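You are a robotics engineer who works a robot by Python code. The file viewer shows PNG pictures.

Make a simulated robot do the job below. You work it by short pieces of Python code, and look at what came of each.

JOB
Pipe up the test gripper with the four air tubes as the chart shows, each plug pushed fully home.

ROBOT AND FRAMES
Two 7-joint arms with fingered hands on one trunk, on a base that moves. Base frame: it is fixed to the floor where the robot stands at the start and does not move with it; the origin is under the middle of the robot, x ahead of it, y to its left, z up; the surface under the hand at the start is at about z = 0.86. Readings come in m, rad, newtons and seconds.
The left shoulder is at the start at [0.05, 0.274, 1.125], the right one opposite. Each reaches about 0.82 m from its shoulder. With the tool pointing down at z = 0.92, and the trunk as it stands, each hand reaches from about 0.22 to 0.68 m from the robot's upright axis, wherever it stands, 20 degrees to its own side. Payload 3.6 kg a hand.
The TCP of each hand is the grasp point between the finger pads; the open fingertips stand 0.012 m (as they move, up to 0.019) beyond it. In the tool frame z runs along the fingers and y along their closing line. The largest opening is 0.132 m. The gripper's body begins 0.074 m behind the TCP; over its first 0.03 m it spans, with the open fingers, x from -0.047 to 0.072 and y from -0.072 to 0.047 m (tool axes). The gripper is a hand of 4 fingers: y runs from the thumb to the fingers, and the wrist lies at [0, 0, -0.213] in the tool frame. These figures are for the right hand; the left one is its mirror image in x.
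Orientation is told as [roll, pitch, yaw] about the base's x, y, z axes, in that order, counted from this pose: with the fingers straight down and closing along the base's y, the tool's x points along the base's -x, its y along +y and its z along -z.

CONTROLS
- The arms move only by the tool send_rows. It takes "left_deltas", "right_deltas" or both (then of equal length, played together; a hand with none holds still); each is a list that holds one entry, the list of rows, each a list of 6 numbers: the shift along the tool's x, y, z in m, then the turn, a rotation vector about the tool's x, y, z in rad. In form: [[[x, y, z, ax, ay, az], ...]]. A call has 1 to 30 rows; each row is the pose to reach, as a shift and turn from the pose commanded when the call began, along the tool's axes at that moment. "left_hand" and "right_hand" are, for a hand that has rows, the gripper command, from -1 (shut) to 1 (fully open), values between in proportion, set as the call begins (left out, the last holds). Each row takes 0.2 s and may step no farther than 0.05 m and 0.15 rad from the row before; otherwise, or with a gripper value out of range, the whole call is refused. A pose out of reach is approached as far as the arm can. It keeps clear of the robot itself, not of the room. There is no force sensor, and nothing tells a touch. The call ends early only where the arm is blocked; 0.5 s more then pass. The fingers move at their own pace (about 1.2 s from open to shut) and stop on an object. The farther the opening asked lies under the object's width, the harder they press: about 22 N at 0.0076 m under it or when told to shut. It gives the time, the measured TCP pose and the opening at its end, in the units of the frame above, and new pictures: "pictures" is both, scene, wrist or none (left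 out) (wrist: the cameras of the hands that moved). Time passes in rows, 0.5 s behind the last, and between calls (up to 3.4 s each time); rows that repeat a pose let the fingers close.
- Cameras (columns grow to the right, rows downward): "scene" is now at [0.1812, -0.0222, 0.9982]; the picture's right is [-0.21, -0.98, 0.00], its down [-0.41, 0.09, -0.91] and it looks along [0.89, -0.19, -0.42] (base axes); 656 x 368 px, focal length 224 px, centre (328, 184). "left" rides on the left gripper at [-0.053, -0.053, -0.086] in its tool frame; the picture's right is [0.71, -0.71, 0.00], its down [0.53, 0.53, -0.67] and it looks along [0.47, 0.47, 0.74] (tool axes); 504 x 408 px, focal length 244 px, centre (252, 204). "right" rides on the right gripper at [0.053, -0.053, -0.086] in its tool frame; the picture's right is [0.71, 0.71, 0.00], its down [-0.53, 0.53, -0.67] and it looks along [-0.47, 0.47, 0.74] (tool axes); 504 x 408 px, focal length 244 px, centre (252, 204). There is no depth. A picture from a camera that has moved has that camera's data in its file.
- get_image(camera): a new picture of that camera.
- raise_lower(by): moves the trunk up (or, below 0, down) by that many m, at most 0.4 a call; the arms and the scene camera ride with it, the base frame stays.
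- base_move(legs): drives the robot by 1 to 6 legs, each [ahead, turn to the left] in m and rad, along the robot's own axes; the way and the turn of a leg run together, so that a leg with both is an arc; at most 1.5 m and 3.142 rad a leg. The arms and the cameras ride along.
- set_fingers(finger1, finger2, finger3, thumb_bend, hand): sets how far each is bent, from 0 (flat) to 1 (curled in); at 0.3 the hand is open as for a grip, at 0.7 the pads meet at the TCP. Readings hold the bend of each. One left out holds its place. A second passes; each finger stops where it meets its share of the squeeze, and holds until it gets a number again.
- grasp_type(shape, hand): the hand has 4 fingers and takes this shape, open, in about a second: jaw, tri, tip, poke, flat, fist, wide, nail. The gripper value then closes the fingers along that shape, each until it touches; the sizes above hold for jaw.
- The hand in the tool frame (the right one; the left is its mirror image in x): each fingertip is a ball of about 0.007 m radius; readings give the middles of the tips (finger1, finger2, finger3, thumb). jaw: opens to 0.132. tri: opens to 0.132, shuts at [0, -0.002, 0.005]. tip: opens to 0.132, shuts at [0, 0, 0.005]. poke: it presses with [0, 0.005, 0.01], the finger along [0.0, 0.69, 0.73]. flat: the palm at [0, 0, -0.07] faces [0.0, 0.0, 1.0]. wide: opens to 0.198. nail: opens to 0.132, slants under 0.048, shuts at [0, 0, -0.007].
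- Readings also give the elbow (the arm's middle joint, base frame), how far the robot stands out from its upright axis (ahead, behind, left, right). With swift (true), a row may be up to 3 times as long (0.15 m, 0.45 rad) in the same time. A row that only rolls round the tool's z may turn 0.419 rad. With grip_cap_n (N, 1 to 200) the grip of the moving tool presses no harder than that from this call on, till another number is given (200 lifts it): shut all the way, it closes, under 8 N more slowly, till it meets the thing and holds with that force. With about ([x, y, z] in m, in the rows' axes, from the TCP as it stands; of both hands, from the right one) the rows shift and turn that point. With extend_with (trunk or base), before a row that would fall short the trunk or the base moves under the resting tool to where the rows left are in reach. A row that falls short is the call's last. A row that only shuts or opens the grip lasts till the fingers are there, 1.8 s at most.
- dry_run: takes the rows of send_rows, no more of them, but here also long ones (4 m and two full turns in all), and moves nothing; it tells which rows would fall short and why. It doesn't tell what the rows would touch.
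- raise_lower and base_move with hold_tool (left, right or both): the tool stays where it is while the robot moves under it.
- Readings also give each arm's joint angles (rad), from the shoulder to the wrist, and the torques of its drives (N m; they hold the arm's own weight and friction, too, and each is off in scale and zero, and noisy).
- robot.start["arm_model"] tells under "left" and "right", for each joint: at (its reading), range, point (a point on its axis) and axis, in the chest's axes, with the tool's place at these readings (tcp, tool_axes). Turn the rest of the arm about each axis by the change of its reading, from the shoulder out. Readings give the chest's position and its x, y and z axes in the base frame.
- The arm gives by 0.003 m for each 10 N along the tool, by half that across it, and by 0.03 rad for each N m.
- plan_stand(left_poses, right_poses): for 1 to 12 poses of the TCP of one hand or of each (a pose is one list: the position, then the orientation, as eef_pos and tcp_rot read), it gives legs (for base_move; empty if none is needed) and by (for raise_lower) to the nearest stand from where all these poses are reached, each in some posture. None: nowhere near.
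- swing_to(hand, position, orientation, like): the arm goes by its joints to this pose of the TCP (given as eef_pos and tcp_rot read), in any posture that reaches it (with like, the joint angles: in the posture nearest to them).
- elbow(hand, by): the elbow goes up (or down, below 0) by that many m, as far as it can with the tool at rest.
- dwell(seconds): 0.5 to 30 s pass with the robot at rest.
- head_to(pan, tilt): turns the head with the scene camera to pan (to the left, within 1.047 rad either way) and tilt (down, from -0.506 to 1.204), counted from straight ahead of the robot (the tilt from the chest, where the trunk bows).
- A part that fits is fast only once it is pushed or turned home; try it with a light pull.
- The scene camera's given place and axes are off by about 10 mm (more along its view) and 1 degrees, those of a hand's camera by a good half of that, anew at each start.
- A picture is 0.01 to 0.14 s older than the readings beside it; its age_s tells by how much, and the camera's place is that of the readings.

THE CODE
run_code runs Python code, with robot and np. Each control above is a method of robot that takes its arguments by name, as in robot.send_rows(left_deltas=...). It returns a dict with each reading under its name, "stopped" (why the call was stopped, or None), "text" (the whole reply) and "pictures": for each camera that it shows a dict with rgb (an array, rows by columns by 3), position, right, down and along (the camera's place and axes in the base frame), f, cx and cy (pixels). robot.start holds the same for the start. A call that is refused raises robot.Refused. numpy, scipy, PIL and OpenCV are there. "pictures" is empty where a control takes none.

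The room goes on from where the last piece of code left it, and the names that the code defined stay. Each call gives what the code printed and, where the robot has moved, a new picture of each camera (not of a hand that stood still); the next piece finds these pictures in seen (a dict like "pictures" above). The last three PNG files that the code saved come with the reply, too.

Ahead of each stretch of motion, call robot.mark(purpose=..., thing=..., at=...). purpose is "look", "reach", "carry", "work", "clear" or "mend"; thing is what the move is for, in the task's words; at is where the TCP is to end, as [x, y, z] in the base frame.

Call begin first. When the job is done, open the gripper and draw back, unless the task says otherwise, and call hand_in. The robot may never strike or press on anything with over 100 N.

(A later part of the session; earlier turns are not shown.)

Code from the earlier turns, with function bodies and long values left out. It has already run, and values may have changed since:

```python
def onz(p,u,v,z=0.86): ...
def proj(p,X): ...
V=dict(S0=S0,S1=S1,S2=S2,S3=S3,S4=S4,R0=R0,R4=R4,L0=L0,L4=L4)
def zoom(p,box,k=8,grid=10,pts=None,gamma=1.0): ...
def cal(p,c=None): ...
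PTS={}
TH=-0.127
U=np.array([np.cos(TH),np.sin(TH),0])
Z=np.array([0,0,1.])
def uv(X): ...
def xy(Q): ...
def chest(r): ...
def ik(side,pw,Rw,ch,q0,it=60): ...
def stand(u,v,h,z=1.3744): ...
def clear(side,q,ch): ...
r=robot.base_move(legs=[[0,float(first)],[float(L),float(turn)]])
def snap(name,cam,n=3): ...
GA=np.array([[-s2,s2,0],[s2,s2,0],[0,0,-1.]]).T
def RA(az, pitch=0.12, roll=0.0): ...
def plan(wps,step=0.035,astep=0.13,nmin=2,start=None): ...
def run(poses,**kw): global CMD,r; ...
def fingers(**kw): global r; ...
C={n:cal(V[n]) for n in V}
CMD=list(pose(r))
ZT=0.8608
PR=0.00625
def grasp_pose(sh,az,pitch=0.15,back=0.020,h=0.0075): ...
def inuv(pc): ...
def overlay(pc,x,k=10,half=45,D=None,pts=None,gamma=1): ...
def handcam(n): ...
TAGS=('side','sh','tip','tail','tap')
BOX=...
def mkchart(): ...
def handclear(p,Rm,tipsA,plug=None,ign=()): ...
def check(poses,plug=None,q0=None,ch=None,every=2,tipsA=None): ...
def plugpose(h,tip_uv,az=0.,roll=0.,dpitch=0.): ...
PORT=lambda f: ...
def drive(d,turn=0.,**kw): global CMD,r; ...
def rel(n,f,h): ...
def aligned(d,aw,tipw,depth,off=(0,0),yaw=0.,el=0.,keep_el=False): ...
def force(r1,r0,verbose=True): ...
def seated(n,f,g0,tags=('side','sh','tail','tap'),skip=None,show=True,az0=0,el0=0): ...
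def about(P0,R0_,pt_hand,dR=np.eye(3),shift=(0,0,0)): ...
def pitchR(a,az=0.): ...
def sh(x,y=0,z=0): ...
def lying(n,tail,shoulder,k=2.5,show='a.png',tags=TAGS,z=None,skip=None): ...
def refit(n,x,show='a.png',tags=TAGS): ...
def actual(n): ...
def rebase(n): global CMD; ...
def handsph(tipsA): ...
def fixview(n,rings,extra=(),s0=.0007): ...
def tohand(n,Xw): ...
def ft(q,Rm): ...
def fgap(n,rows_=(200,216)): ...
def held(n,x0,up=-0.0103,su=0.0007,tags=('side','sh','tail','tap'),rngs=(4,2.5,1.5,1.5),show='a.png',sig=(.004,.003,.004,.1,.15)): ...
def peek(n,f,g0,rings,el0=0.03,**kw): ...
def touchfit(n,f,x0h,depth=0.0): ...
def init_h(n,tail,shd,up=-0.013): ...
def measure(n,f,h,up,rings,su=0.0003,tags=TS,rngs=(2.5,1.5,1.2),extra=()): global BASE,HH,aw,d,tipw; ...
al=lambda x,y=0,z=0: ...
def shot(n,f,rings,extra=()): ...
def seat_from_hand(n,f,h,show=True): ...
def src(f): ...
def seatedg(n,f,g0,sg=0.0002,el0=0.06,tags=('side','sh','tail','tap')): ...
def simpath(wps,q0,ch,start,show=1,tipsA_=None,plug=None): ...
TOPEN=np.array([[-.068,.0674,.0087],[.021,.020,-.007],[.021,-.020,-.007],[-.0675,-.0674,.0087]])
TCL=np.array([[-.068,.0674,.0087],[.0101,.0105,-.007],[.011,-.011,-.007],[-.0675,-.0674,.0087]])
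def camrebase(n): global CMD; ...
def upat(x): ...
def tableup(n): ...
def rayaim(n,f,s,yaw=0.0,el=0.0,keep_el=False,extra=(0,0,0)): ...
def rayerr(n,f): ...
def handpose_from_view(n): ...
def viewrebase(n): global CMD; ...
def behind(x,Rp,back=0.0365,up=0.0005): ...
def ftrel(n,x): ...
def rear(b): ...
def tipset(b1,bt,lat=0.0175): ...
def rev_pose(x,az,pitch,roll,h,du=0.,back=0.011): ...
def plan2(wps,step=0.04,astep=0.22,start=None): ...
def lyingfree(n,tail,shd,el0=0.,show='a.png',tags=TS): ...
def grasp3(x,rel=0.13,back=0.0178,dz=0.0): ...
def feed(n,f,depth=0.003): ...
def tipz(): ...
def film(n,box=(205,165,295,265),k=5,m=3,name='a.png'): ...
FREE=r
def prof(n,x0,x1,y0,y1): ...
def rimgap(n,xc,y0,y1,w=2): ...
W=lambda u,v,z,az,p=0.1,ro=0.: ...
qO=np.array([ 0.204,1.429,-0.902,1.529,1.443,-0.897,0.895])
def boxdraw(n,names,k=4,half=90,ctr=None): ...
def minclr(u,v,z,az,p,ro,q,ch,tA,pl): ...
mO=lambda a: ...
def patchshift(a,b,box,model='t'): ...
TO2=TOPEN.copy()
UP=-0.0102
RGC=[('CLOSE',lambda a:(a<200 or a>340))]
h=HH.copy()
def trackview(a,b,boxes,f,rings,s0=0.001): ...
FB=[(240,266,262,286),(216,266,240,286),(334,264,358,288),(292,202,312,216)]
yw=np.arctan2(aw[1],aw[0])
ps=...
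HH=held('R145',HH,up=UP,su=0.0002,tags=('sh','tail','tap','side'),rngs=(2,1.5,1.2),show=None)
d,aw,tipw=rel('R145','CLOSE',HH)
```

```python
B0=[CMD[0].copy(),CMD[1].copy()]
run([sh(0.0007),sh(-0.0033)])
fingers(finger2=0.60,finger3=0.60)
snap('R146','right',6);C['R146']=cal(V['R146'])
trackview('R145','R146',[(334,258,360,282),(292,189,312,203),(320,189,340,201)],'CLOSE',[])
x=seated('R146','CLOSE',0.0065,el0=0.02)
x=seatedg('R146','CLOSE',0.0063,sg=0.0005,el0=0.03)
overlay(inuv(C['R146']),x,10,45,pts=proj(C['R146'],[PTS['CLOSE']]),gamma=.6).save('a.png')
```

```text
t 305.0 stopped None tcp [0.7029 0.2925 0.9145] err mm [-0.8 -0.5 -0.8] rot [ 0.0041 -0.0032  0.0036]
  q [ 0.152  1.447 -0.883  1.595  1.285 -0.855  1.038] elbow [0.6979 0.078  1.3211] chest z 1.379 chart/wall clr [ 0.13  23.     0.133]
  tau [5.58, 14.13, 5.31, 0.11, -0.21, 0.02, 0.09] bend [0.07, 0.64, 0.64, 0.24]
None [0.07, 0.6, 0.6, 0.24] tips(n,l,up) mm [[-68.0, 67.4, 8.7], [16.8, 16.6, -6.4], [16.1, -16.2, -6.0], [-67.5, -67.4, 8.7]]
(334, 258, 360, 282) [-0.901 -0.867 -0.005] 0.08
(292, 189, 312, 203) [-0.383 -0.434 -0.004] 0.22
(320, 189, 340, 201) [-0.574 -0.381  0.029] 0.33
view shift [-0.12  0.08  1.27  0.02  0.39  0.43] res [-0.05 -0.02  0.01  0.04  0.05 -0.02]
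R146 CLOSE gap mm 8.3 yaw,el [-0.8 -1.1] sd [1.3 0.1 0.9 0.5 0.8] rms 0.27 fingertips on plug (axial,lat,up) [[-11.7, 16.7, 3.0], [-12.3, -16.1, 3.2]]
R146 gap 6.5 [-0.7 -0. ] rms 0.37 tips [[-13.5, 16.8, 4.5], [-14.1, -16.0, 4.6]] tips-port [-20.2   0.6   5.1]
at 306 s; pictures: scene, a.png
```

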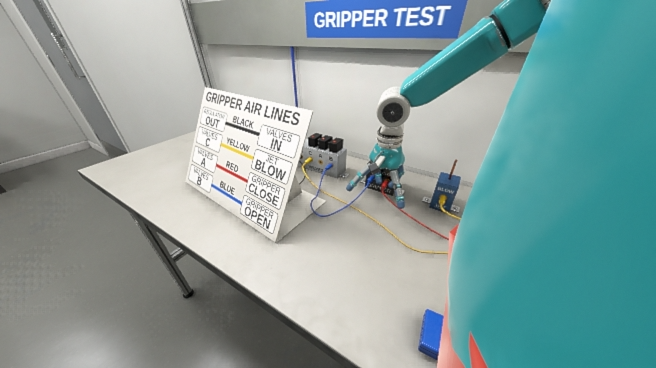

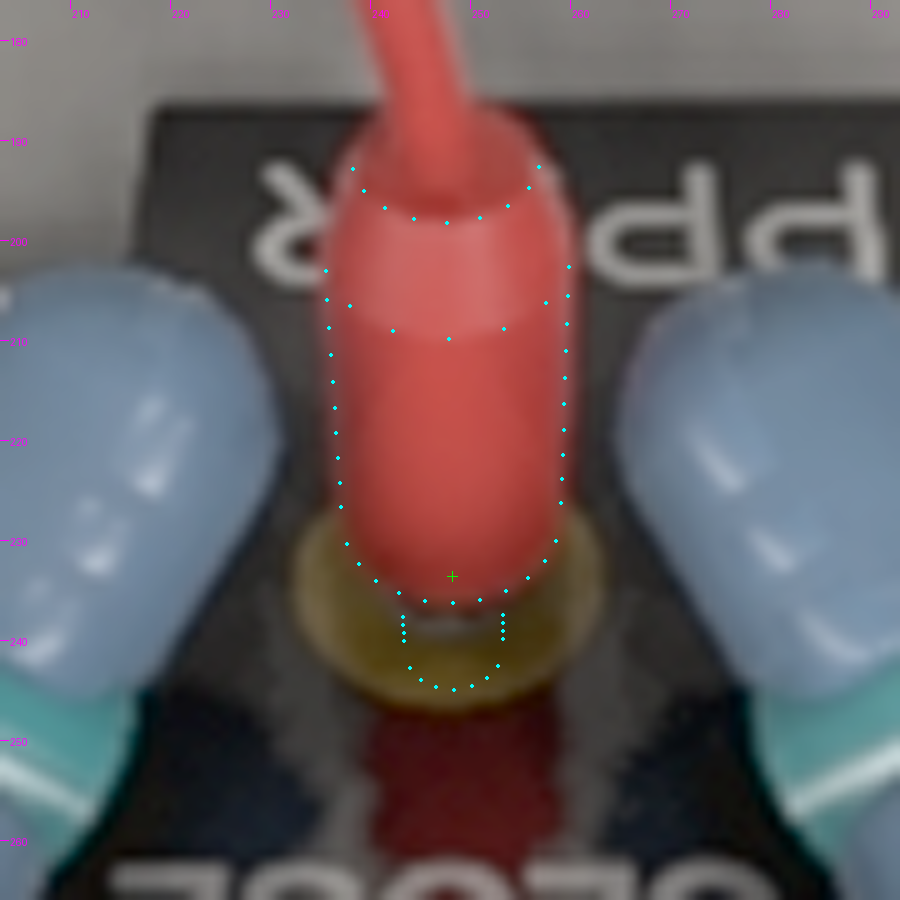

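```python
viewrebase('R146')
pb=behind(x,RA(0,0.09,0.0),back=0.0380,up=-0.0004)
ps=plan([pb],step=0.009,astep=0.05)
check(ps,every=1)
robot.mark(purpose='reach',thing='tail of the red plug at GRIPPER CLOSE',at=pb[0].tolist())
run(ps)
fingers(finger2=0.70,finger3=0.70)
x=peek('R147','CLOSE',0.0063,RGC,el0=0.01)
x=seatedg('R147','CLOSE',0.0063,sg=0.0005,el0=0.01);ftrel('R147',x)
force(r,FREE)
```

```text
cmd - view mm [-0.5 -0.3  0.8]
0  [ 0.16  1.43 -0.89  1.6   1.26 -0.87  1.06] [0.69 0.08 1.32] arm 124(23) [(5.9, 'grip', 'k1'), (10.2, 'pOPEN', 'f1')]
1  [ 0.16  1.43 -0.9   1.62  1.22 -0.88  1.1 ] [0.69 0.08 1.32] arm 119(23) [(9.9, 'pOPEN', 'f1'), (13.2, 'grip', 'k1')]
t 306.8 stopped None tcp [0.6891 0.2936 0.9106] err mm [-1.1  0.4 -0.5] rot [ 0.0013 -0.0005 -0.0015]
  q [ 0.157  1.429 -0.892  1.634  1.216 -0.876  1.107] elbow [0.6947 0.0794 1.3211] chest z 1.379 chart/wall clr [ 0.119 23.     0.139]
  tau [5.58, 12.62, 4.96, 0.42, -0.02, -0.11, 0.04] bend [0.07, 0.6, 0.6, 0.24]
None [0.07, 0.68, 0.66, 0.24] tips(n,l,up) mm [[-68.0, 67.4, 8.7], [6.7, 6.9, -6.4], [7.1, -8.3, -6.7], [-67.5, -67.4, 8.7]]
R147 CLOSE px [247.51 251.29] R 9.28 mad 0.05 n 43 off mm [ 0.   -0.74  0.1 ]
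view shift [ 0.7  -0.08  0.03  0.02  0.22 -0.04]
R147 CLOSE gap mm 5.7 yaw,el [-0.9  1.2] sd [0.7 0.2 0.3 1.4 0.9] rms 0.21 fingertips on plug (axial,lat,up) [[-37.3, 7.0, 0.7], [-36.7, -8.1, 0.4]]
R147 gap 6.1 [-0.8  0.9] rms 0.35 tips [[-36.9, 7.1, 0.3], [-36.3, -8.0, 0.0]] tips-port [-42.7   0.2  -0.3]
closed tip on plug (axial,lat,up) [-37.4   0.2  -0.3]
force by the hand (u,v,z) N [-1.3  0.5 -1.2] resid [ 0.31 -0.77  0.01  0.31 -0.04 -0.02  0.02]
at 309 s; pictures: scene, right, a.png
```

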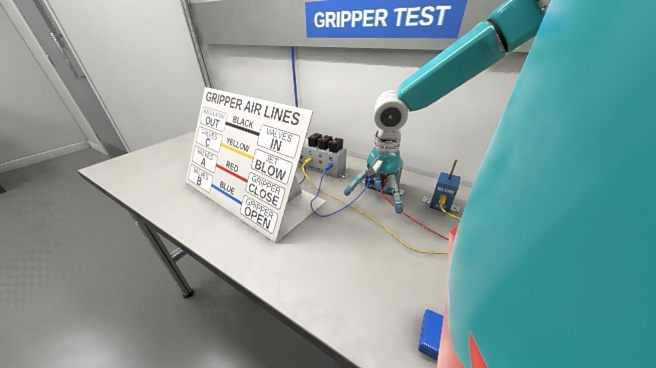

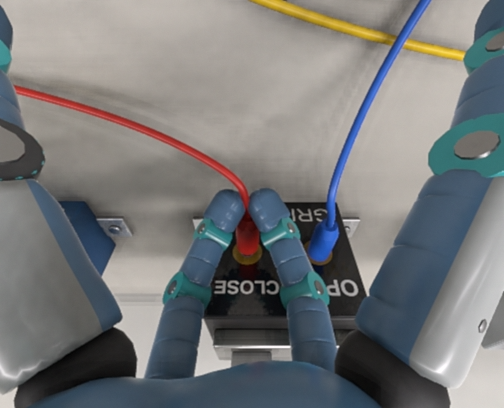

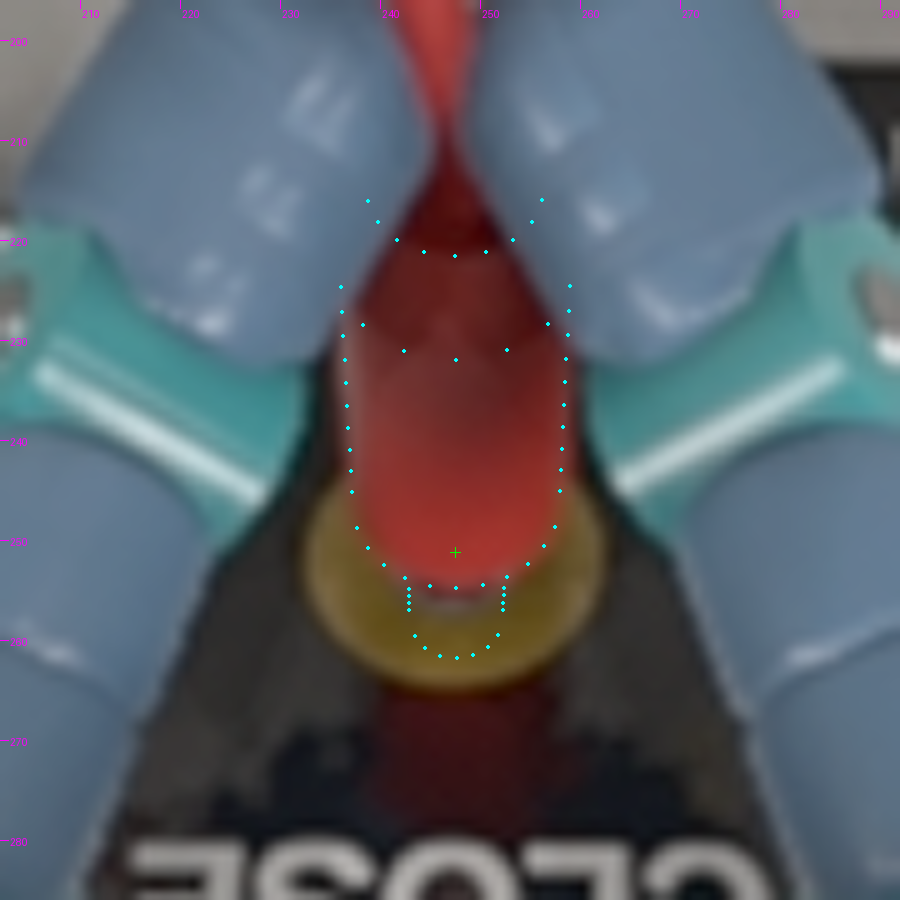

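```python
B0=[CMD[0].copy(),CMD[1].copy()]
ds=[0.0035,0.007,0.0105,0.014,0.0175,0.021,0.0238]
ps=[sh(a,0,0) for a in ds]
robot.mark(purpose='work',thing='red plug home into GRIPPER CLOSE',at=ps[-1][0].tolist())
run(ps+[ps[-1]])
force(r,FREE)
print(np.round(np.array(r['right_fingertips'])[1:3]@GA*1e3,1))
x=peek('R148','CLOSE',0.0,[('CLOSE',lambda a:(25<a<155))],el0=0.0)
zoom(V['R148'],(215,200,285,270),12,gamma=.6).save('b.png')
```

```text
t 310.7 stopped None tcp [0.7018 0.2931 0.9105] err mm [-12.1  -0.2  -0.6] rot [0.002  0.0172 0.0028]
  q [ 0.154  1.429 -0.883  1.573  1.292 -0.855  1.011] elbow [0.6947 0.0794 1.3211] chest z 1.3792 chart/wall clr [ 0.128 23.     0.136]
  tau [4.66, 22.89, 5.86, -8.03, -3.13, -0.64, 0.06] bend [0.07, 0.7, 0.69, 0.24]
force by the hand (u,v,z) N [19.6  1.5 -1.9] resid [-0.28 -0.11  0.02  0.39 -0.03  0.    0.07]
[[ 4.7  4.6 -5.2]
 [ 5.  -6.2 -6.3]]
R148 CLOSE px [245.47 242.75] R 8.59 mad 0.06 n 25 off mm [-0.    0.41  0.83]
view shift [-0.37 -0.63  0.08  0.19 -0.11  0.02]
R148 CLOSE gap mm 0.2 yaw,el [-1.7  2.3] sd [0.6 0.2 0.3 3.3 1.2] rms 0.10 fingertips on plug (axial,lat,up) [[-33.6, 5.0, 1.3], [-32.9, -5.7, 0.2]]
at 311 s; pictures: scene, right, a.png, b.png
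```

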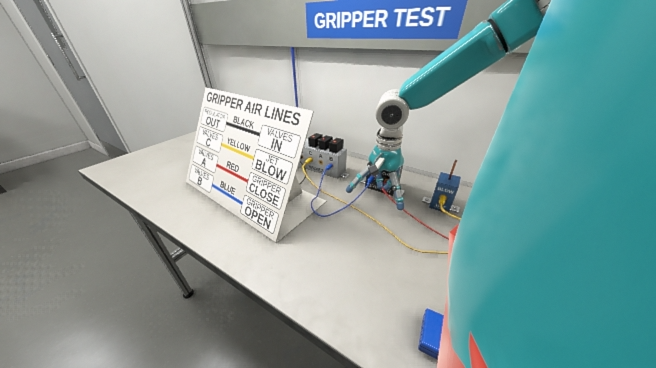

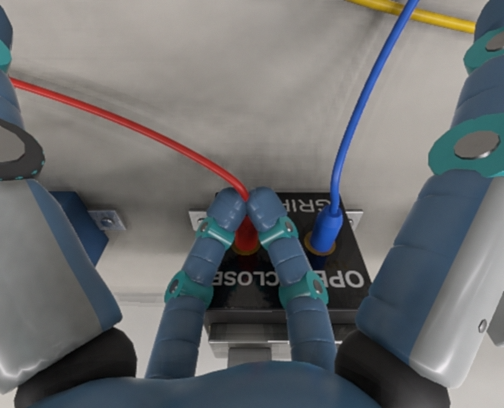

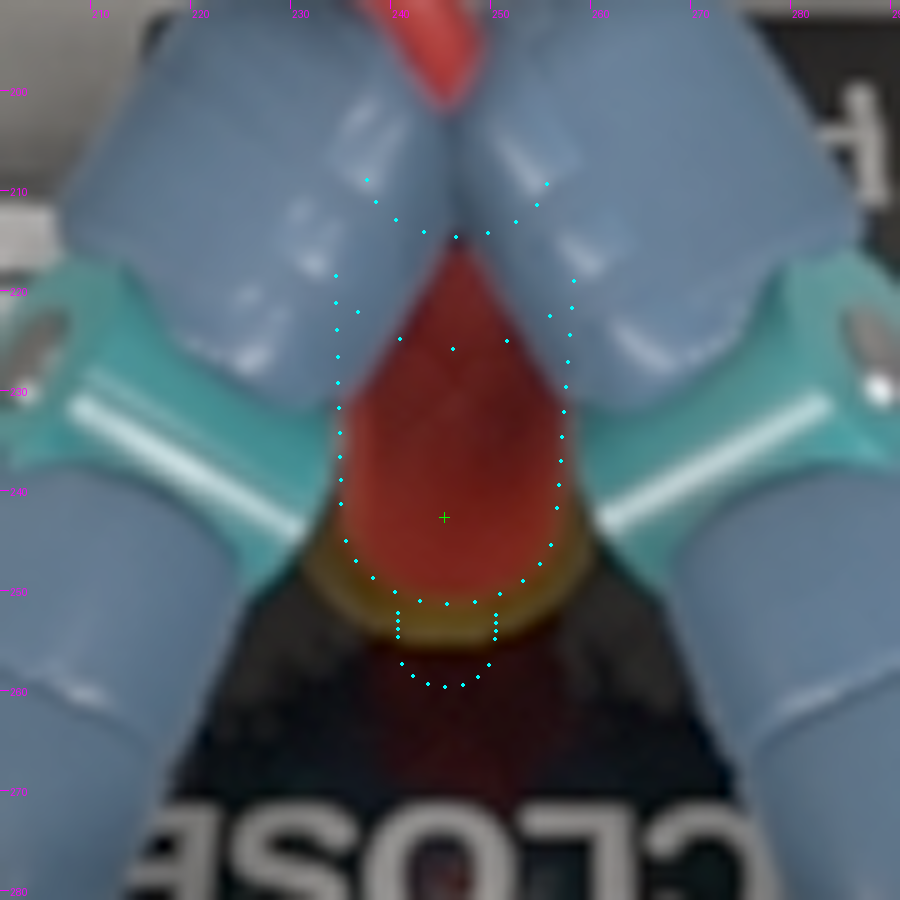

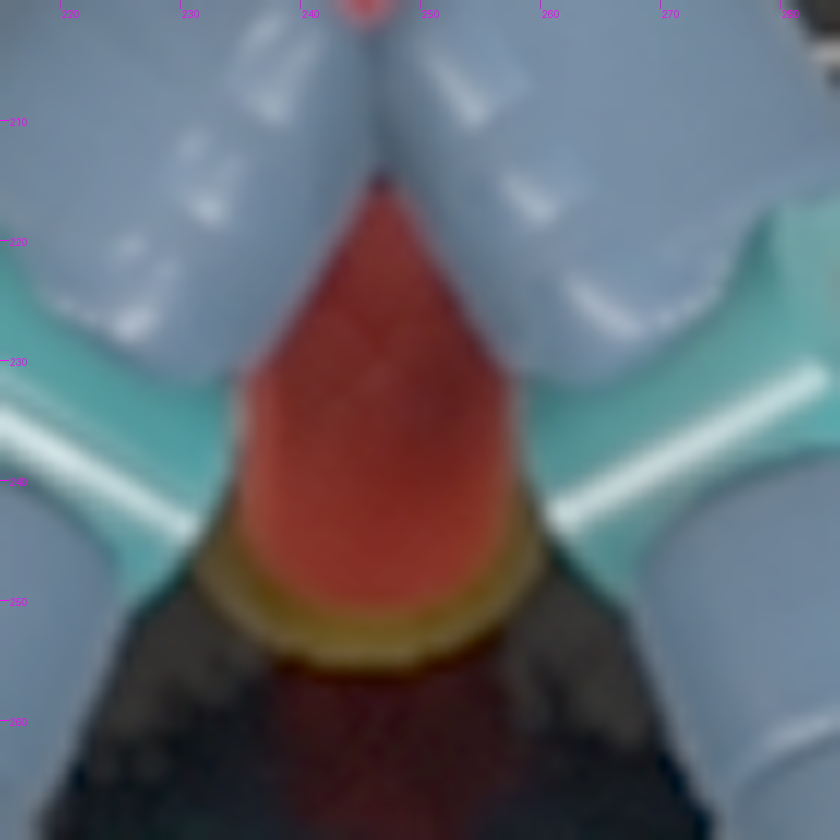

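```python
ps=[sh(a,0,0) for a in (0.019,0.013,0.008,0.0038)]
robot.mark(purpose='work',thing='light pull on red plug at GRIPPER CLOSE',at=ps[-1][0].tolist())
run(ps)
force(r,FREE)
x=peek('R149','CLOSE',0.000,[('CLOSE',lambda a:(10<a<170))],el0=0.0)
print(np.round(np.array(r['right_fingertips'])[1:3]@GA*1e3,1))
prof('R149',245,249,250,266)
pc=C['R149'];print(proj(pc,[PTS['CLOSE']+Z*0.009,PTS['CLOSE']+Z*0.00625,PTS['CLOSE']+Z*0.00625-U*0.001]))
```

```text
t 311.9 stopped None tcp [0.6944 0.2929 0.9114] err mm [ 0.5 -0.4  0.3] rot [ 0.0034 -0.004   0.0028]
  q [ 0.152  1.433 -0.885  1.623  1.225 -0.873  1.089] elbow [0.6922 0.0777 1.3187] chest z 1.3788 chart/wall clr [ 0.122 23.     0.137]
  tau [5.93, 10.96, 4.95, 2.23, 0.59, 0.12, 0.14] bend [0.07, 0.67, 0.66, 0.24]
force by the hand (u,v,z) N [-3.1 -0.2 -0.5] resid [ 0.28 -0.99 -0.1   0.79 -0.08 -0.02  0.09]
R149 CLOSE px [246.94 245.11] R 9.12 mad 0.07 n 32 off mm [-0.    0.13 -0.52]
view shift [-0.13  0.4  -0.07 -0.13 -0.04  0.  ]
R149 CLOSE gap mm -1.4 yaw,el [-0.2  1. ] sd [0.6 0.2 0.3 1.7 0.9] rms 0.15 fingertips on plug (axial,lat,up) [[-39.9, 7.5, 1.3], [-37.7, -8.5, 2.1]]
[[ 6.9  6.9 -7.2]
 [ 9.  -9.1 -6.5]]
250.5 [128  26  20] 107
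251.5 [130  26  21] 109
252.5 [130  28  21] 109
253.5 [124  31  20] 104
254.5 [111  38  20] 91
255.5 [88 40 12] 75
256.5 [74 44 12] 63
257.5 [70 47 16] 54
258.5 [58 38 14] 44
259.5 [37 15  3] 34
260.5 [27  4  1] 26
261.5 [29  6  6] 23
262.5 [28  6  6] 21
263.5 [27  5  6] 20
264.5 [26  6  6] 20
265.5 [26  6  6] 19
[[246.5673 258.026 ]
 [246.6819 253.9675]
 [246.6524 253.0636]]
at 312 s; pictures: scene, right, a.png
```

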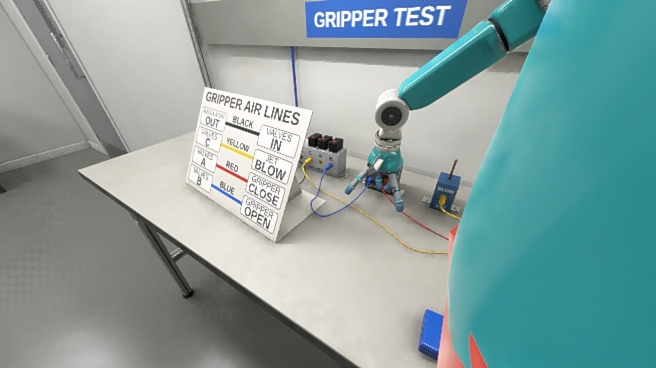

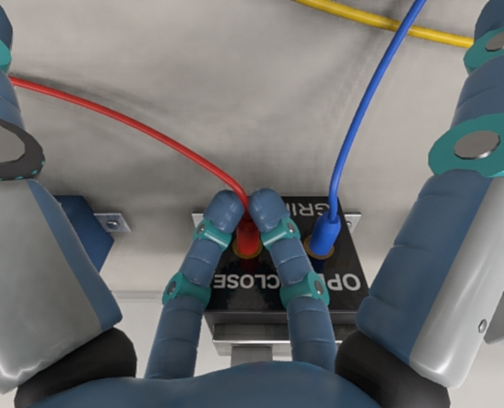

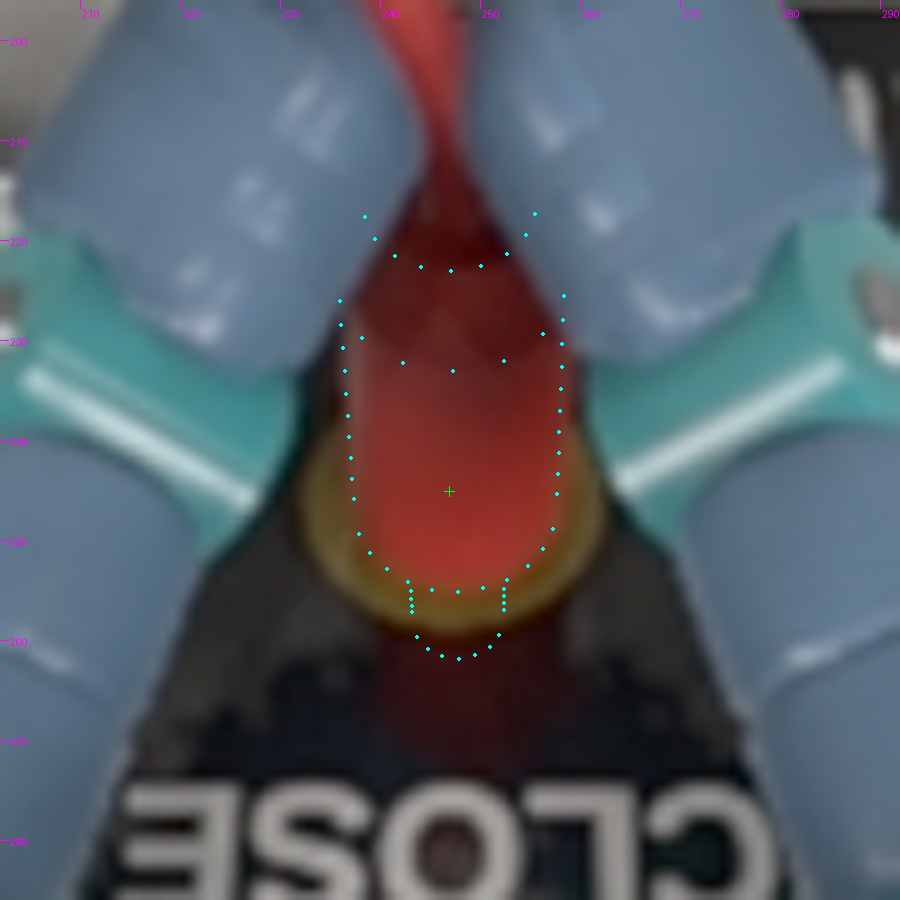

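```python
BOX['pCLOSE']=([0.712,0.2865,0.898],[0.7414,0.2991,0.911])
q0=np.array(r['right_joint angles']);ch=chest(r)
wo=[W(0.688,0.292,0.93,0,0.09,0),W(0.672,0.283,0.965,-28,0.08),W(0.662,0.265,1.0,-75,0.08)]
ps=plan2(wo,step=0.025,astep=0.2);print(len(ps))
q=check(ps,every=1,tipsA=TO2)
for dv in (-0.1,-0.15,-0.2,-0.25):
    chd=(ch[0]+xy(np.array([0.022*dv,dv,0])),ch[1]);pe=(wo[-1][0]+xy(np.array([0.022*dv,dv,0])),wo[-1][1])
    print(dv,np.round(clear('right',q,chd),3),handclear(*pe,TO2)[:2])
robot.mark(purpose='clear',thing='red plug at GRIPPER CLOSE',at=wo[-1][0].tolist())
run([sh(0.0055,0,0)])
fingers(finger2=0.58,finger3=0.58)
run(plan2(wo,step=0.025,astep=0.2),swift=True)
snap('R150','right',5);C['R150']=cal(V['R150'])
zoom(V['R150'],(0,0,504,408),2,grid=50,gamma=.8).save('a.png')
```

```text
9
0  [ 0.15  1.45 -0.88  1.66  1.23 -0.89  1.1 ] [0.7  0.08 1.33] arm 120(23) [(6.8, 'pCLOSE', 'f1'), (12.3, 'pOPEN', 'f1')]
1  [ 0.15  1.49 -0.86  1.71  1.25 -0.91  1.21] [0.7  0.08 1.34] arm 119(23) [(17.5, 'pCLOSE', 'f1'), (22.4, 'grip', 'f1')]
2  [ 0.13  1.53 -0.83  1.77  1.27 -0.94  1.43] [0.7  0.07 1.35] arm 109(31) [(30.9, 'grip', 'f1'), (31.5, 'pCLOSE', 'f1')]
3  [ 0.12  1.56 -0.8   1.81  1.3  -0.97  1.63] [0.7  0.07 1.36] arm 95(31) [(36.0, 'jaws', 'k1'), (38.5, 'grip', 'f1')]
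4  [ 0.1   1.59 -0.78  1.84  1.33 -0.98  1.83] [0.7  0.07 1.37] arm 86(31) [(39.1, 'jaws', 'k1'), (45.4, 'slide', 'f1')]
5  [ 0.09  1.62 -0.76  1.87  1.36 -0.99  2.03] [0.7  0.07 1.38] arm 80(31) [(46.8, 'jaws', 'k1'), (52.6, 'slide', 'f1')]
6  [ 0.07  1.64 -0.74  1.89  1.4  -0.99  2.22] [0.7  0.06 1.39] arm 79(31) [(58.1, 'jaws', 'k1'), (60.9, 'slide', 'f1')]
7  [ 0.06  1.66 -0.73  1.9   1.43 -0.99  2.36] [0.7  0.06 1.39] arm 81(31) [(51.8, 'slide', 'f0'), (54.3, 'jaws', 'f0')]
8  [ 0.05  1.67 -0.72  1.9   1.44 -0.98  2.42] [0.7  0.06 1.39] arm 84(31) [(47.0, 'jaws', 'f0'), (47.8, 'slide', 'f0')]
-0.1 [ 0.17  31.     0.135] [(41.2, 'noz', 'k1'), (55.0, 'slide', 'f0')]
-0.15 [ 0.217 31.     0.136] [(53.8, 'noz', 'f0'), (66.1, 'jet', 'f0')]
-0.2 [ 0.265 31.     0.137] [(32.5, 'noz', 'f0'), (49.6, 'stalk', 'f0')]
-0.25 [ 0.314 31.     0.138] [(51.2, 'noz', 'f0'), (64.2, 'stalk', 'f0')]
t 312.4 stopped None tcp [0.6947 0.2929 0.9115] err mm [-0.9 -0.3  0.4] rot [-0.0001 -0.0033 -0.0004]
  q [ 0.152  1.433 -0.885  1.621  1.23  -0.873  1.086] elbow [0.6922 0.0777 1.3187] chest z 1.3788 chart/wall clr [ 0.123 23.     0.137]
  tau [6.42, 12.08, 5.19, 1.2, 0.49, 0.14, 0.01] bend [0.07, 0.67, 0.66, 0.24]
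None [0.07, 0.58, 0.57, 0.24] tips(n,l,up) mm [[-68.0, 67.4, 8.7], [19.0, 19.6, -5.0], [19.2, -19.8, -4.8], [-67.5, -67.4, 8.7]]
t 315.8 stopped None tcp [0.6616 0.2639 0.9982] err mm [-0.4 -1.1 -1.8] rot [0.003  0.0001 0.0029]
  q [ 0.068  1.686 -0.759  1.911  1.442 -0.956  2.419] elbow [0.7001 0.0651 1.3991] chest z 1.3808 chart/wall clr [ 0.083 31.     0.135]
  tau [5.31, 13.14, 5.07, -0.44, 0.08, -0.05, 0.0] bend [0.07, 0.57, 0.57, 0.24]
at 316 s; pictures: scene, right, a.png
```

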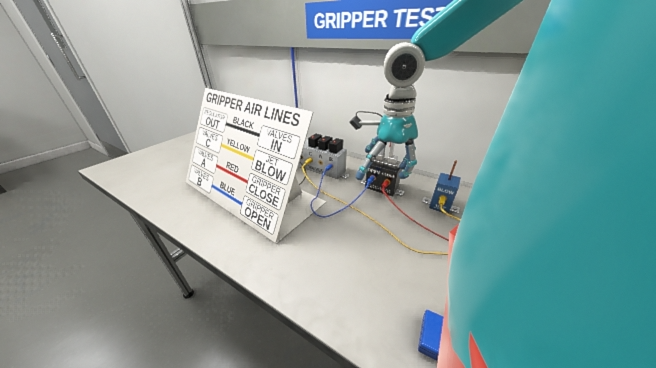

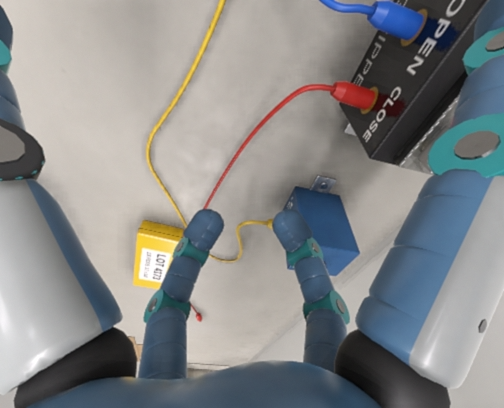

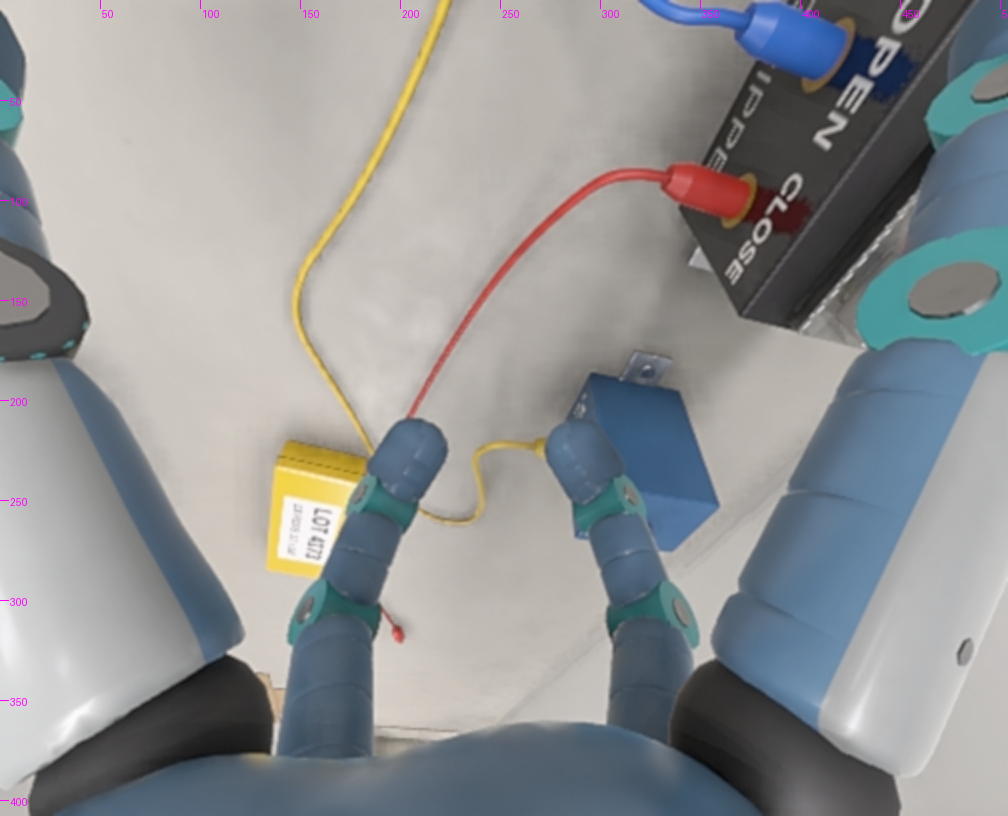

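```python
zoom(V['R150'],(180,295,220,330),20,grid=5).save('a.png')
print([uv(onz(C['R150'],*p,ZT+PR)) for p in [(191,304),(197.5,314),(199.7,318.5),(201,321)]])
```

```text
[array([ 0.6534, -0.1986,  0.867 ]), array([ 0.673 , -0.2521,  0.867 ]), array([ 0.6811, -0.2796,  0.867 ]), array([ 0.6861, -0.2956,  0.867 ])]
at 316 s; pictures: a.png
```

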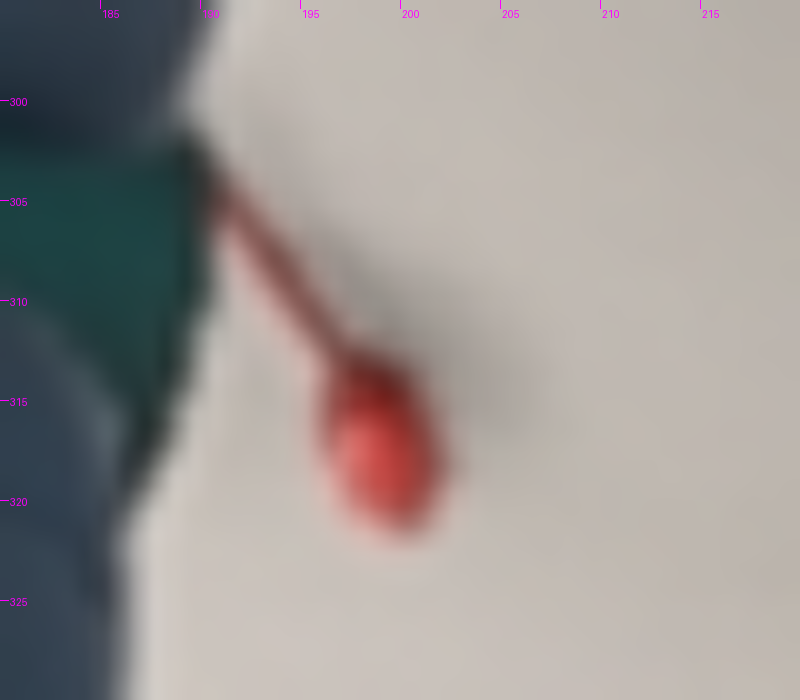

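```python
robot.mark(purpose='reach',thing='second plug of the red tube',at=xy(np.array([0.67,-0.25,0.872])).tolist())
drive(-0.48)
snap('R151','right',5);C['R151']=cal(V['R151'])
zoom(V['R151'],(0,0,504,408),2,grid=50,gamma=.8).save('a.png')
```

```text
base [ 0.0919 -0.448   1.54  ]
t 318.9 stopped None tcp [ 0.6491 -0.2175  0.9998] err mm [0. 0. 0.] rot [0. 0. 0.]
  q [ 0.07   1.684 -0.759  1.908  1.443 -0.958  2.417] elbow [ 0.6888 -0.4194  1.3984] chest z 1.3806 chart/wall clr [ 0.544 31.     0.148]
  tau [5.3, 12.4, 5.05, 0.05, 0.01, 0.03, 0.03] bend [0.07, 0.57, 0.57, 0.24]
at 319 s; pictures: scene, right, left, a.png
```

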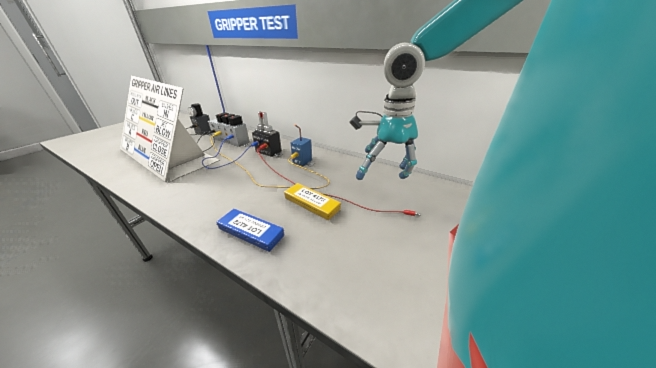

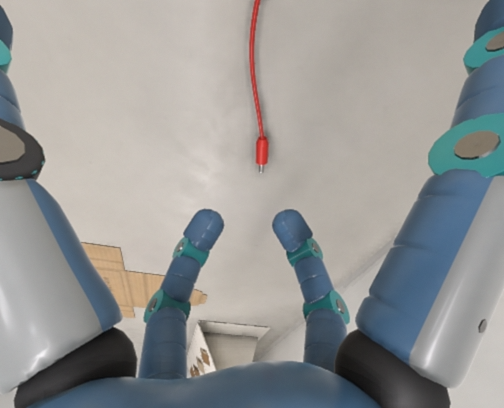

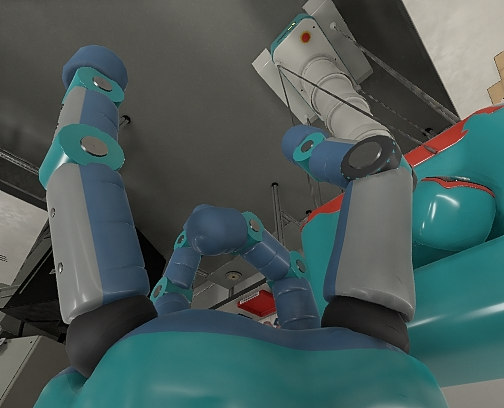

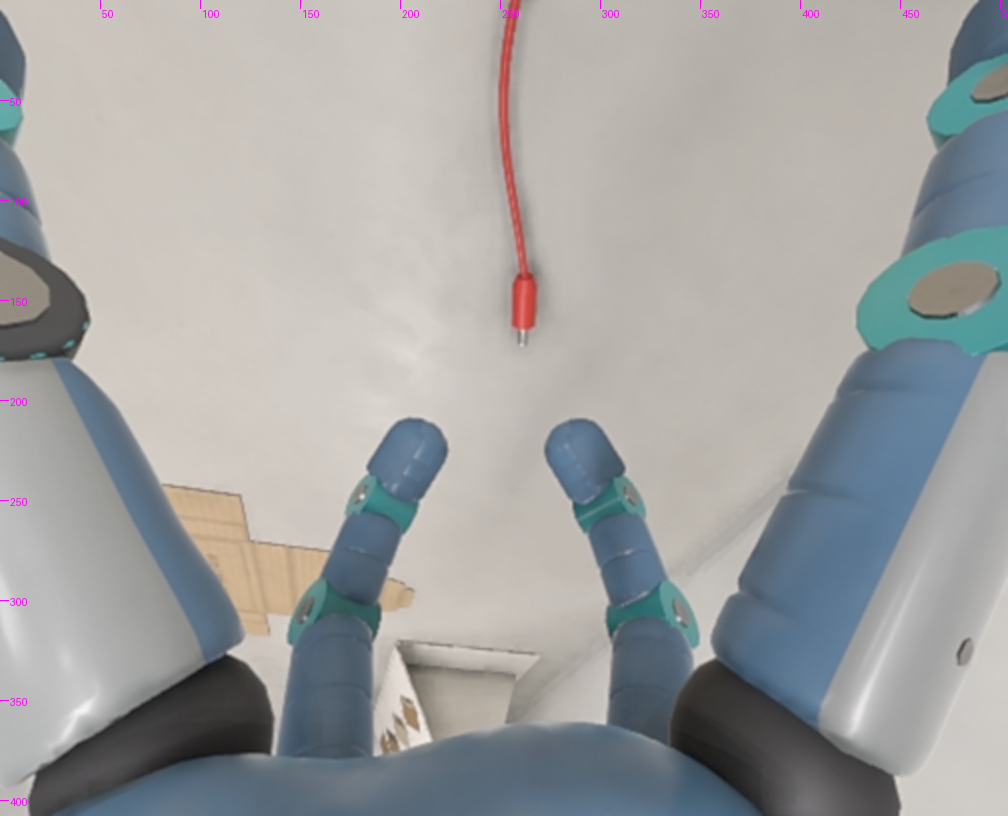

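```python
xr=lying('R151',(262.3,137.5),(261.7,163.5),k=1)
chA=stand(0.112,0.27,1.543+TH,z=1.378);qA=qO.copy()
T6=TOPEN.copy();T6[1]=[.0165,.0165,-.006];T6[2]=[.0165,-.0165,-.006]
for el in (-0.03,-0.08):
  for roll in (-0.1,-0.15,-0.2,-0.25,-0.3):
    hh=np.array([0.028,0,-0.0102+0.017*el,0,el]);out=[]
    for off,T in (([0.007,0,0],T6),([-0.010,0,0.007],TCL)):
        p,Rm=plugpose(hh,PORT('A')+off,roll=roll);q,ok=ik('right',p,Rm,chA,qA);c=clear('right',q,chA);out.append(('arm %.0f'%(c[0]*1e3),handclear(p,Rm,T)[:3]))
    print(el,roll,*out)
for roll in (-0.1,-0.15,-0.2,-0.25,-0.3):
    p,Rm=behind(np.r_[PORT('A')-[0.006,0,0],0,0],RA(0,0.07,roll),back=0.038);q,ok=ik('right',p,Rm,chA,qA);c=clear('right',q,chA);print(roll,'arm %.0f'%(c[0]*1e3),handclear(p,Rm,T6))
```

```text
plug shoulder [ 0.6782 -0.2865  0.867 ] az -75.3 el 0.5 rms 0.30 picked len 30.9
-0.03 -0.1 ('arm 24', [(-5.6, 'valves', 'k1'), (5.6, 'pC', 'f1'), (8.1, 'sol', 'k2')]) ('arm 12', [(15.5, 'chart', 'cam'), (15.7, 'pC', 'f1'), (17.9, 'pB', 'f2')])
-0.03 -0.15 ('arm 27', [(-5.6, 'valves', 'k1'), (4.8, 'pC', 'f1'), (8.1, 'sol', 'k2')]) ('arm 15', [(15.0, 'pC', 'f1'), (18.4, 'chart', 'cam'), (18.4, 'pB', 'f2')])
-0.03 -0.2 ('arm 29', [(-5.6, 'valves', 'k1'), (3.3, 'pC', 'f1'), (8.1, 'sol', 'k2')]) ('arm 18', [(13.8, 'pC', 'f1'), (18.7, 'pB', 'f2'), (20.0, 'valves', 'k1')])
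-0.03 -0.25 ('arm 32', [(-5.6, 'valves', 'k1'), (1.8, 'pC', 'f1'), (8.1, 'sol', 'k2')]) ('arm 21', [(12.6, 'pC', 'f1'), (19.1, 'pB', 'f2'), (19.9, 'valves', 'k1')])
-0.03 -0.3 ('arm 35', [(-5.6, 'valves', 'k1'), (0.3, 'pC', 'f1'), (8.1, 'sol', 'k2')]) ('arm 25', [(11.4, 'pC', 'f1'), (19.5, 'pB', 'f2'), (19.9, 'valves', 'k1')])
-0.08 -0.1 ('arm 19', [(-3.3, 'valves', 'k1'), (5.7, 'pC', 'f1'), (9.3, 'pB', 'f2')]) ('arm 6', [(10.2, 'chart', 'cam'), (16.0, 'pC', 'f1'), (18.2, 'pB', 'f2')])
-0.08 -0.15 ('arm 21', [(-3.4, 'valves', 'k1'), (4.9, 'pC', 'f1'), (10.3, 'pB', 'f2')]) ('arm 10', [(13.3, 'chart', 'cam'), (15.3, 'pC', 'f1'), (18.5, 'pB', 'f2')])
-0.08 -0.2 ('arm 24', [(-3.4, 'valves', 'k1'), (3.6, 'pC', 'f1'), (10.3, 'sol', 'k2')]) ('arm 13', [(14.2, 'pC', 'f1'), (16.8, 'chart', 'cam'), (18.8, 'pB', 'f2')])
-0.08 -0.25 ('arm 27', [(-3.4, 'valves', 'k1'), (2.1, 'pC', 'f1'), (10.3, 'sol', 'k2')]) ('arm 17', [(13.0, 'pC', 'f1'), (19.2, 'pB', 'f2'), (20.6, 'chart', 'cam')])
-0.08 -0.3 ('arm 30', [(-3.4, 'valves', 'k1'), (0.6, 'pC', 'f1'), (10.3, 'sol', 'k2')]) ('arm 21', [(11.9, 'pC', 'f1'), (19.6, 'pB', 'f2'), (22.0, 'valves', 'k1')])
-0.1 arm 6 [(5.0, 'pC', 'f1'), (8.1, 'pB', 'f2'), (10.2, 'chart', 'cam')]
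-0.15 arm 10 [(3.6, 'pC', 'f1'), (9.0, 'pB', 'f2'), (12.0, 'valves', 'k1')]
-0.2 arm 13 [(2.3, 'pC', 'f1'), (10.0, 'pB', 'f2'), (12.0, 'valves', 'k1')]
-0.25 arm 17 [(0.9, 'pC', 'f1'), (10.9, 'pB', 'f2'), (12.0, 'valves', 'k1')]
-0.3 arm 21 [(-0.3, 'pC', 'f1'), (11.2, 'pB', 'f2'), (12.0, 'valves', 'k1')]
at 319 s; pictures: a.png
```

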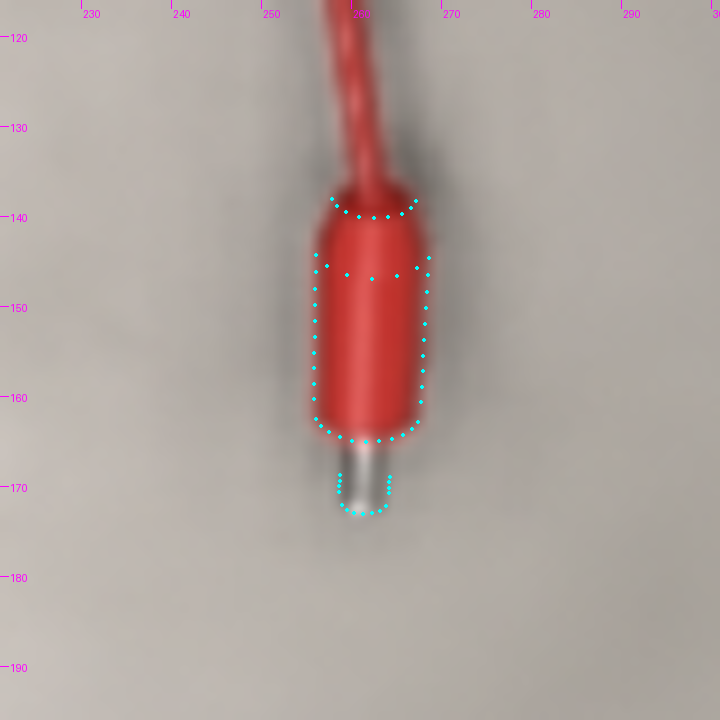

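```python
g=grasp_pose(xr[:2],xr[3],0.13,back=0.018,h=0.0079);hv=(g[0]+Z*0.025,g[1])
q0=np.array(r['right_joint angles']);ch=chest(r)
q,ps=simpath([hv],q0,ch,CMD,tipsA_=TOPEN);print(handclear(*g,TOPEN,ign=('table',)))
robot.mark(purpose='reach',thing='second plug of the red tube',at=g[0].tolist())
run(plan([hv],step=0.028))
snap('R152','right',5);C['R152']=cal(V['R152'])
xr=refit('R152',xr)
camrebase('R152')
```

```text
ok True n 4 q [ 0.03  1.44 -0.86  1.66  1.29 -0.9   2.34] elbow [ 0.68 -0.42  1.32] arm 555 lim 0.60 (86.3, 'ybox', 'f3')
[(78.1, 'ybox', 'cam'), (199.7, 'wall', 'f0'), (221.8, 'bbox', 'f3')]
t 320.3 stopped None tcp [ 0.6723 -0.2544  0.8963] err mm [ 2.2  1.4 -0.6] rot [0.0014 0.0028 0.0017]
  q [ 0.019  1.449 -0.853  1.662  1.295 -0.89   2.339] elbow [ 0.6829 -0.4248  1.3222] chest z 1.3807 chart/wall clr [ 0.593 31.     0.149]
  tau [4.24, 12.74, 4.51, 0.29, -0.06, 0.03, 0.06] bend [0.07, 0.57, 0.57, 0.24]
plug shoulder [ 0.679  -0.2864  0.8668] az -74.5 el -0.5 rms 0.26 moved mm [ 0.9  0.1 -0.2]
reading vs camera mm [ 1.4  1.4 -1.1] cmd vs camera [-0.9  0.  -0.5]
at 320 s; pictures: scene, right, a.png
```

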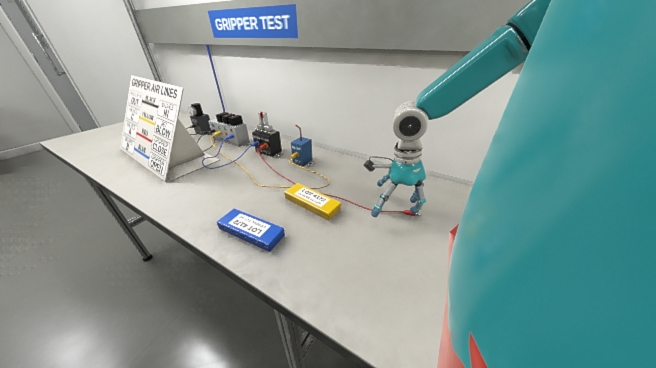

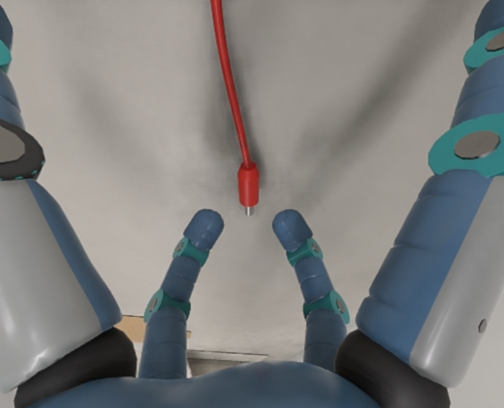

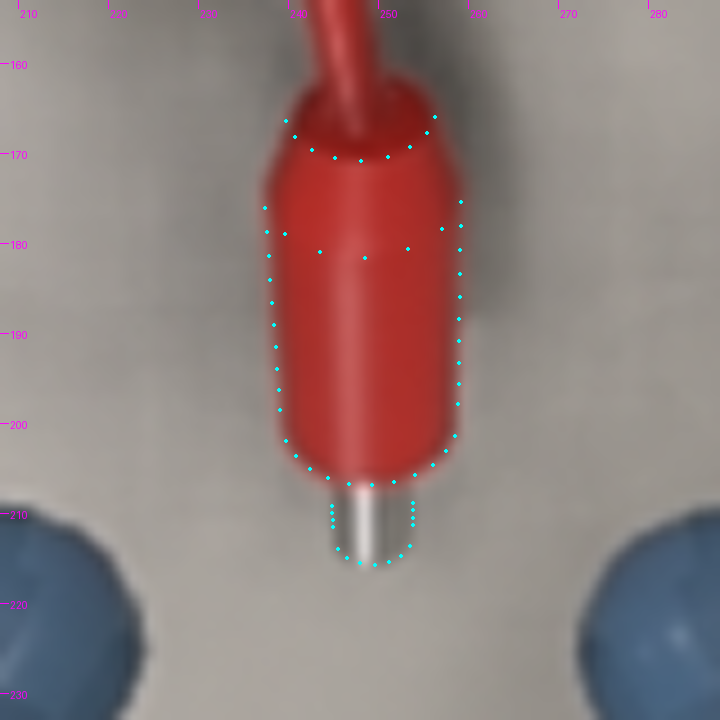

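```python
g=grasp_pose(xr[:2],xr[3],0.13,back=0.018,h=0.0082)
ps=plan([g],step=0.009,nmin=3);run(ps)
print('tipz',np.round(tipz()*1e3,1))
fingers(finger2=0.635,finger3=0.635)
print('tipz',np.round(tipz()*1e3,1));force(r,FREE)
film('R153',name='b.png')
u7=tableup('R153');print(u7)
h=held('R153',np.array([0.029,0,u7-0.0024,0,-0.13]),up=u7,su=0.0002,rngs=(3.5,2,1.5,1.2),tags=TAGS)
```

```text
t 322.0 stopped None tcp [ 0.6691 -0.2557  0.8711] err mm [-1.5  0.  -1.1] rot [ 0.0023  0.0024 -0.0028]
  q [ 0.03   1.374 -0.873  1.585  1.258 -0.88   2.313] elbow [ 0.6764 -0.4214  1.3017] chest z 1.3807 chart/wall clr [ 0.597 31.     0.153]
  tau [4.18, 13.3, 4.57, 0.5, -0.01, 0.03, 0.09] bend [0.07, 0.57, 0.57, 0.24]
tipz [10.2  7.9  8.2 10.5]
None [0.07, 0.65, 0.63, 0.24] tips(n,l,up) mm [[-68.0, 67.4, 8.7], [12.2, 11.8, -3.6], [14.4, -13.9, -4.3], [-67.5, -67.4, 8.7]]
tipz [10.7  8.8  8.4 11. ]
force by the hand (u,v,z) N [ 0.6 -0.9 -4.1] resid [ 0.16 -0.18 -0.1   0.41 -0.03 -0.01 -0.02]
-0.005114651899521197
R153 shoulder mm [27.8  1.2 -7.3] yaw,el deg [ 5.4 -7.5] tip [40.6  2.4 -9. ] sd [0.3 0.1 0.3 1.6 0.7] rms 0.18 tips [[12.2, 11.8, -3.6], [14.4, -13.9, -4.3]]
at 324 s; pictures: scene, right, b.png, a.png
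```

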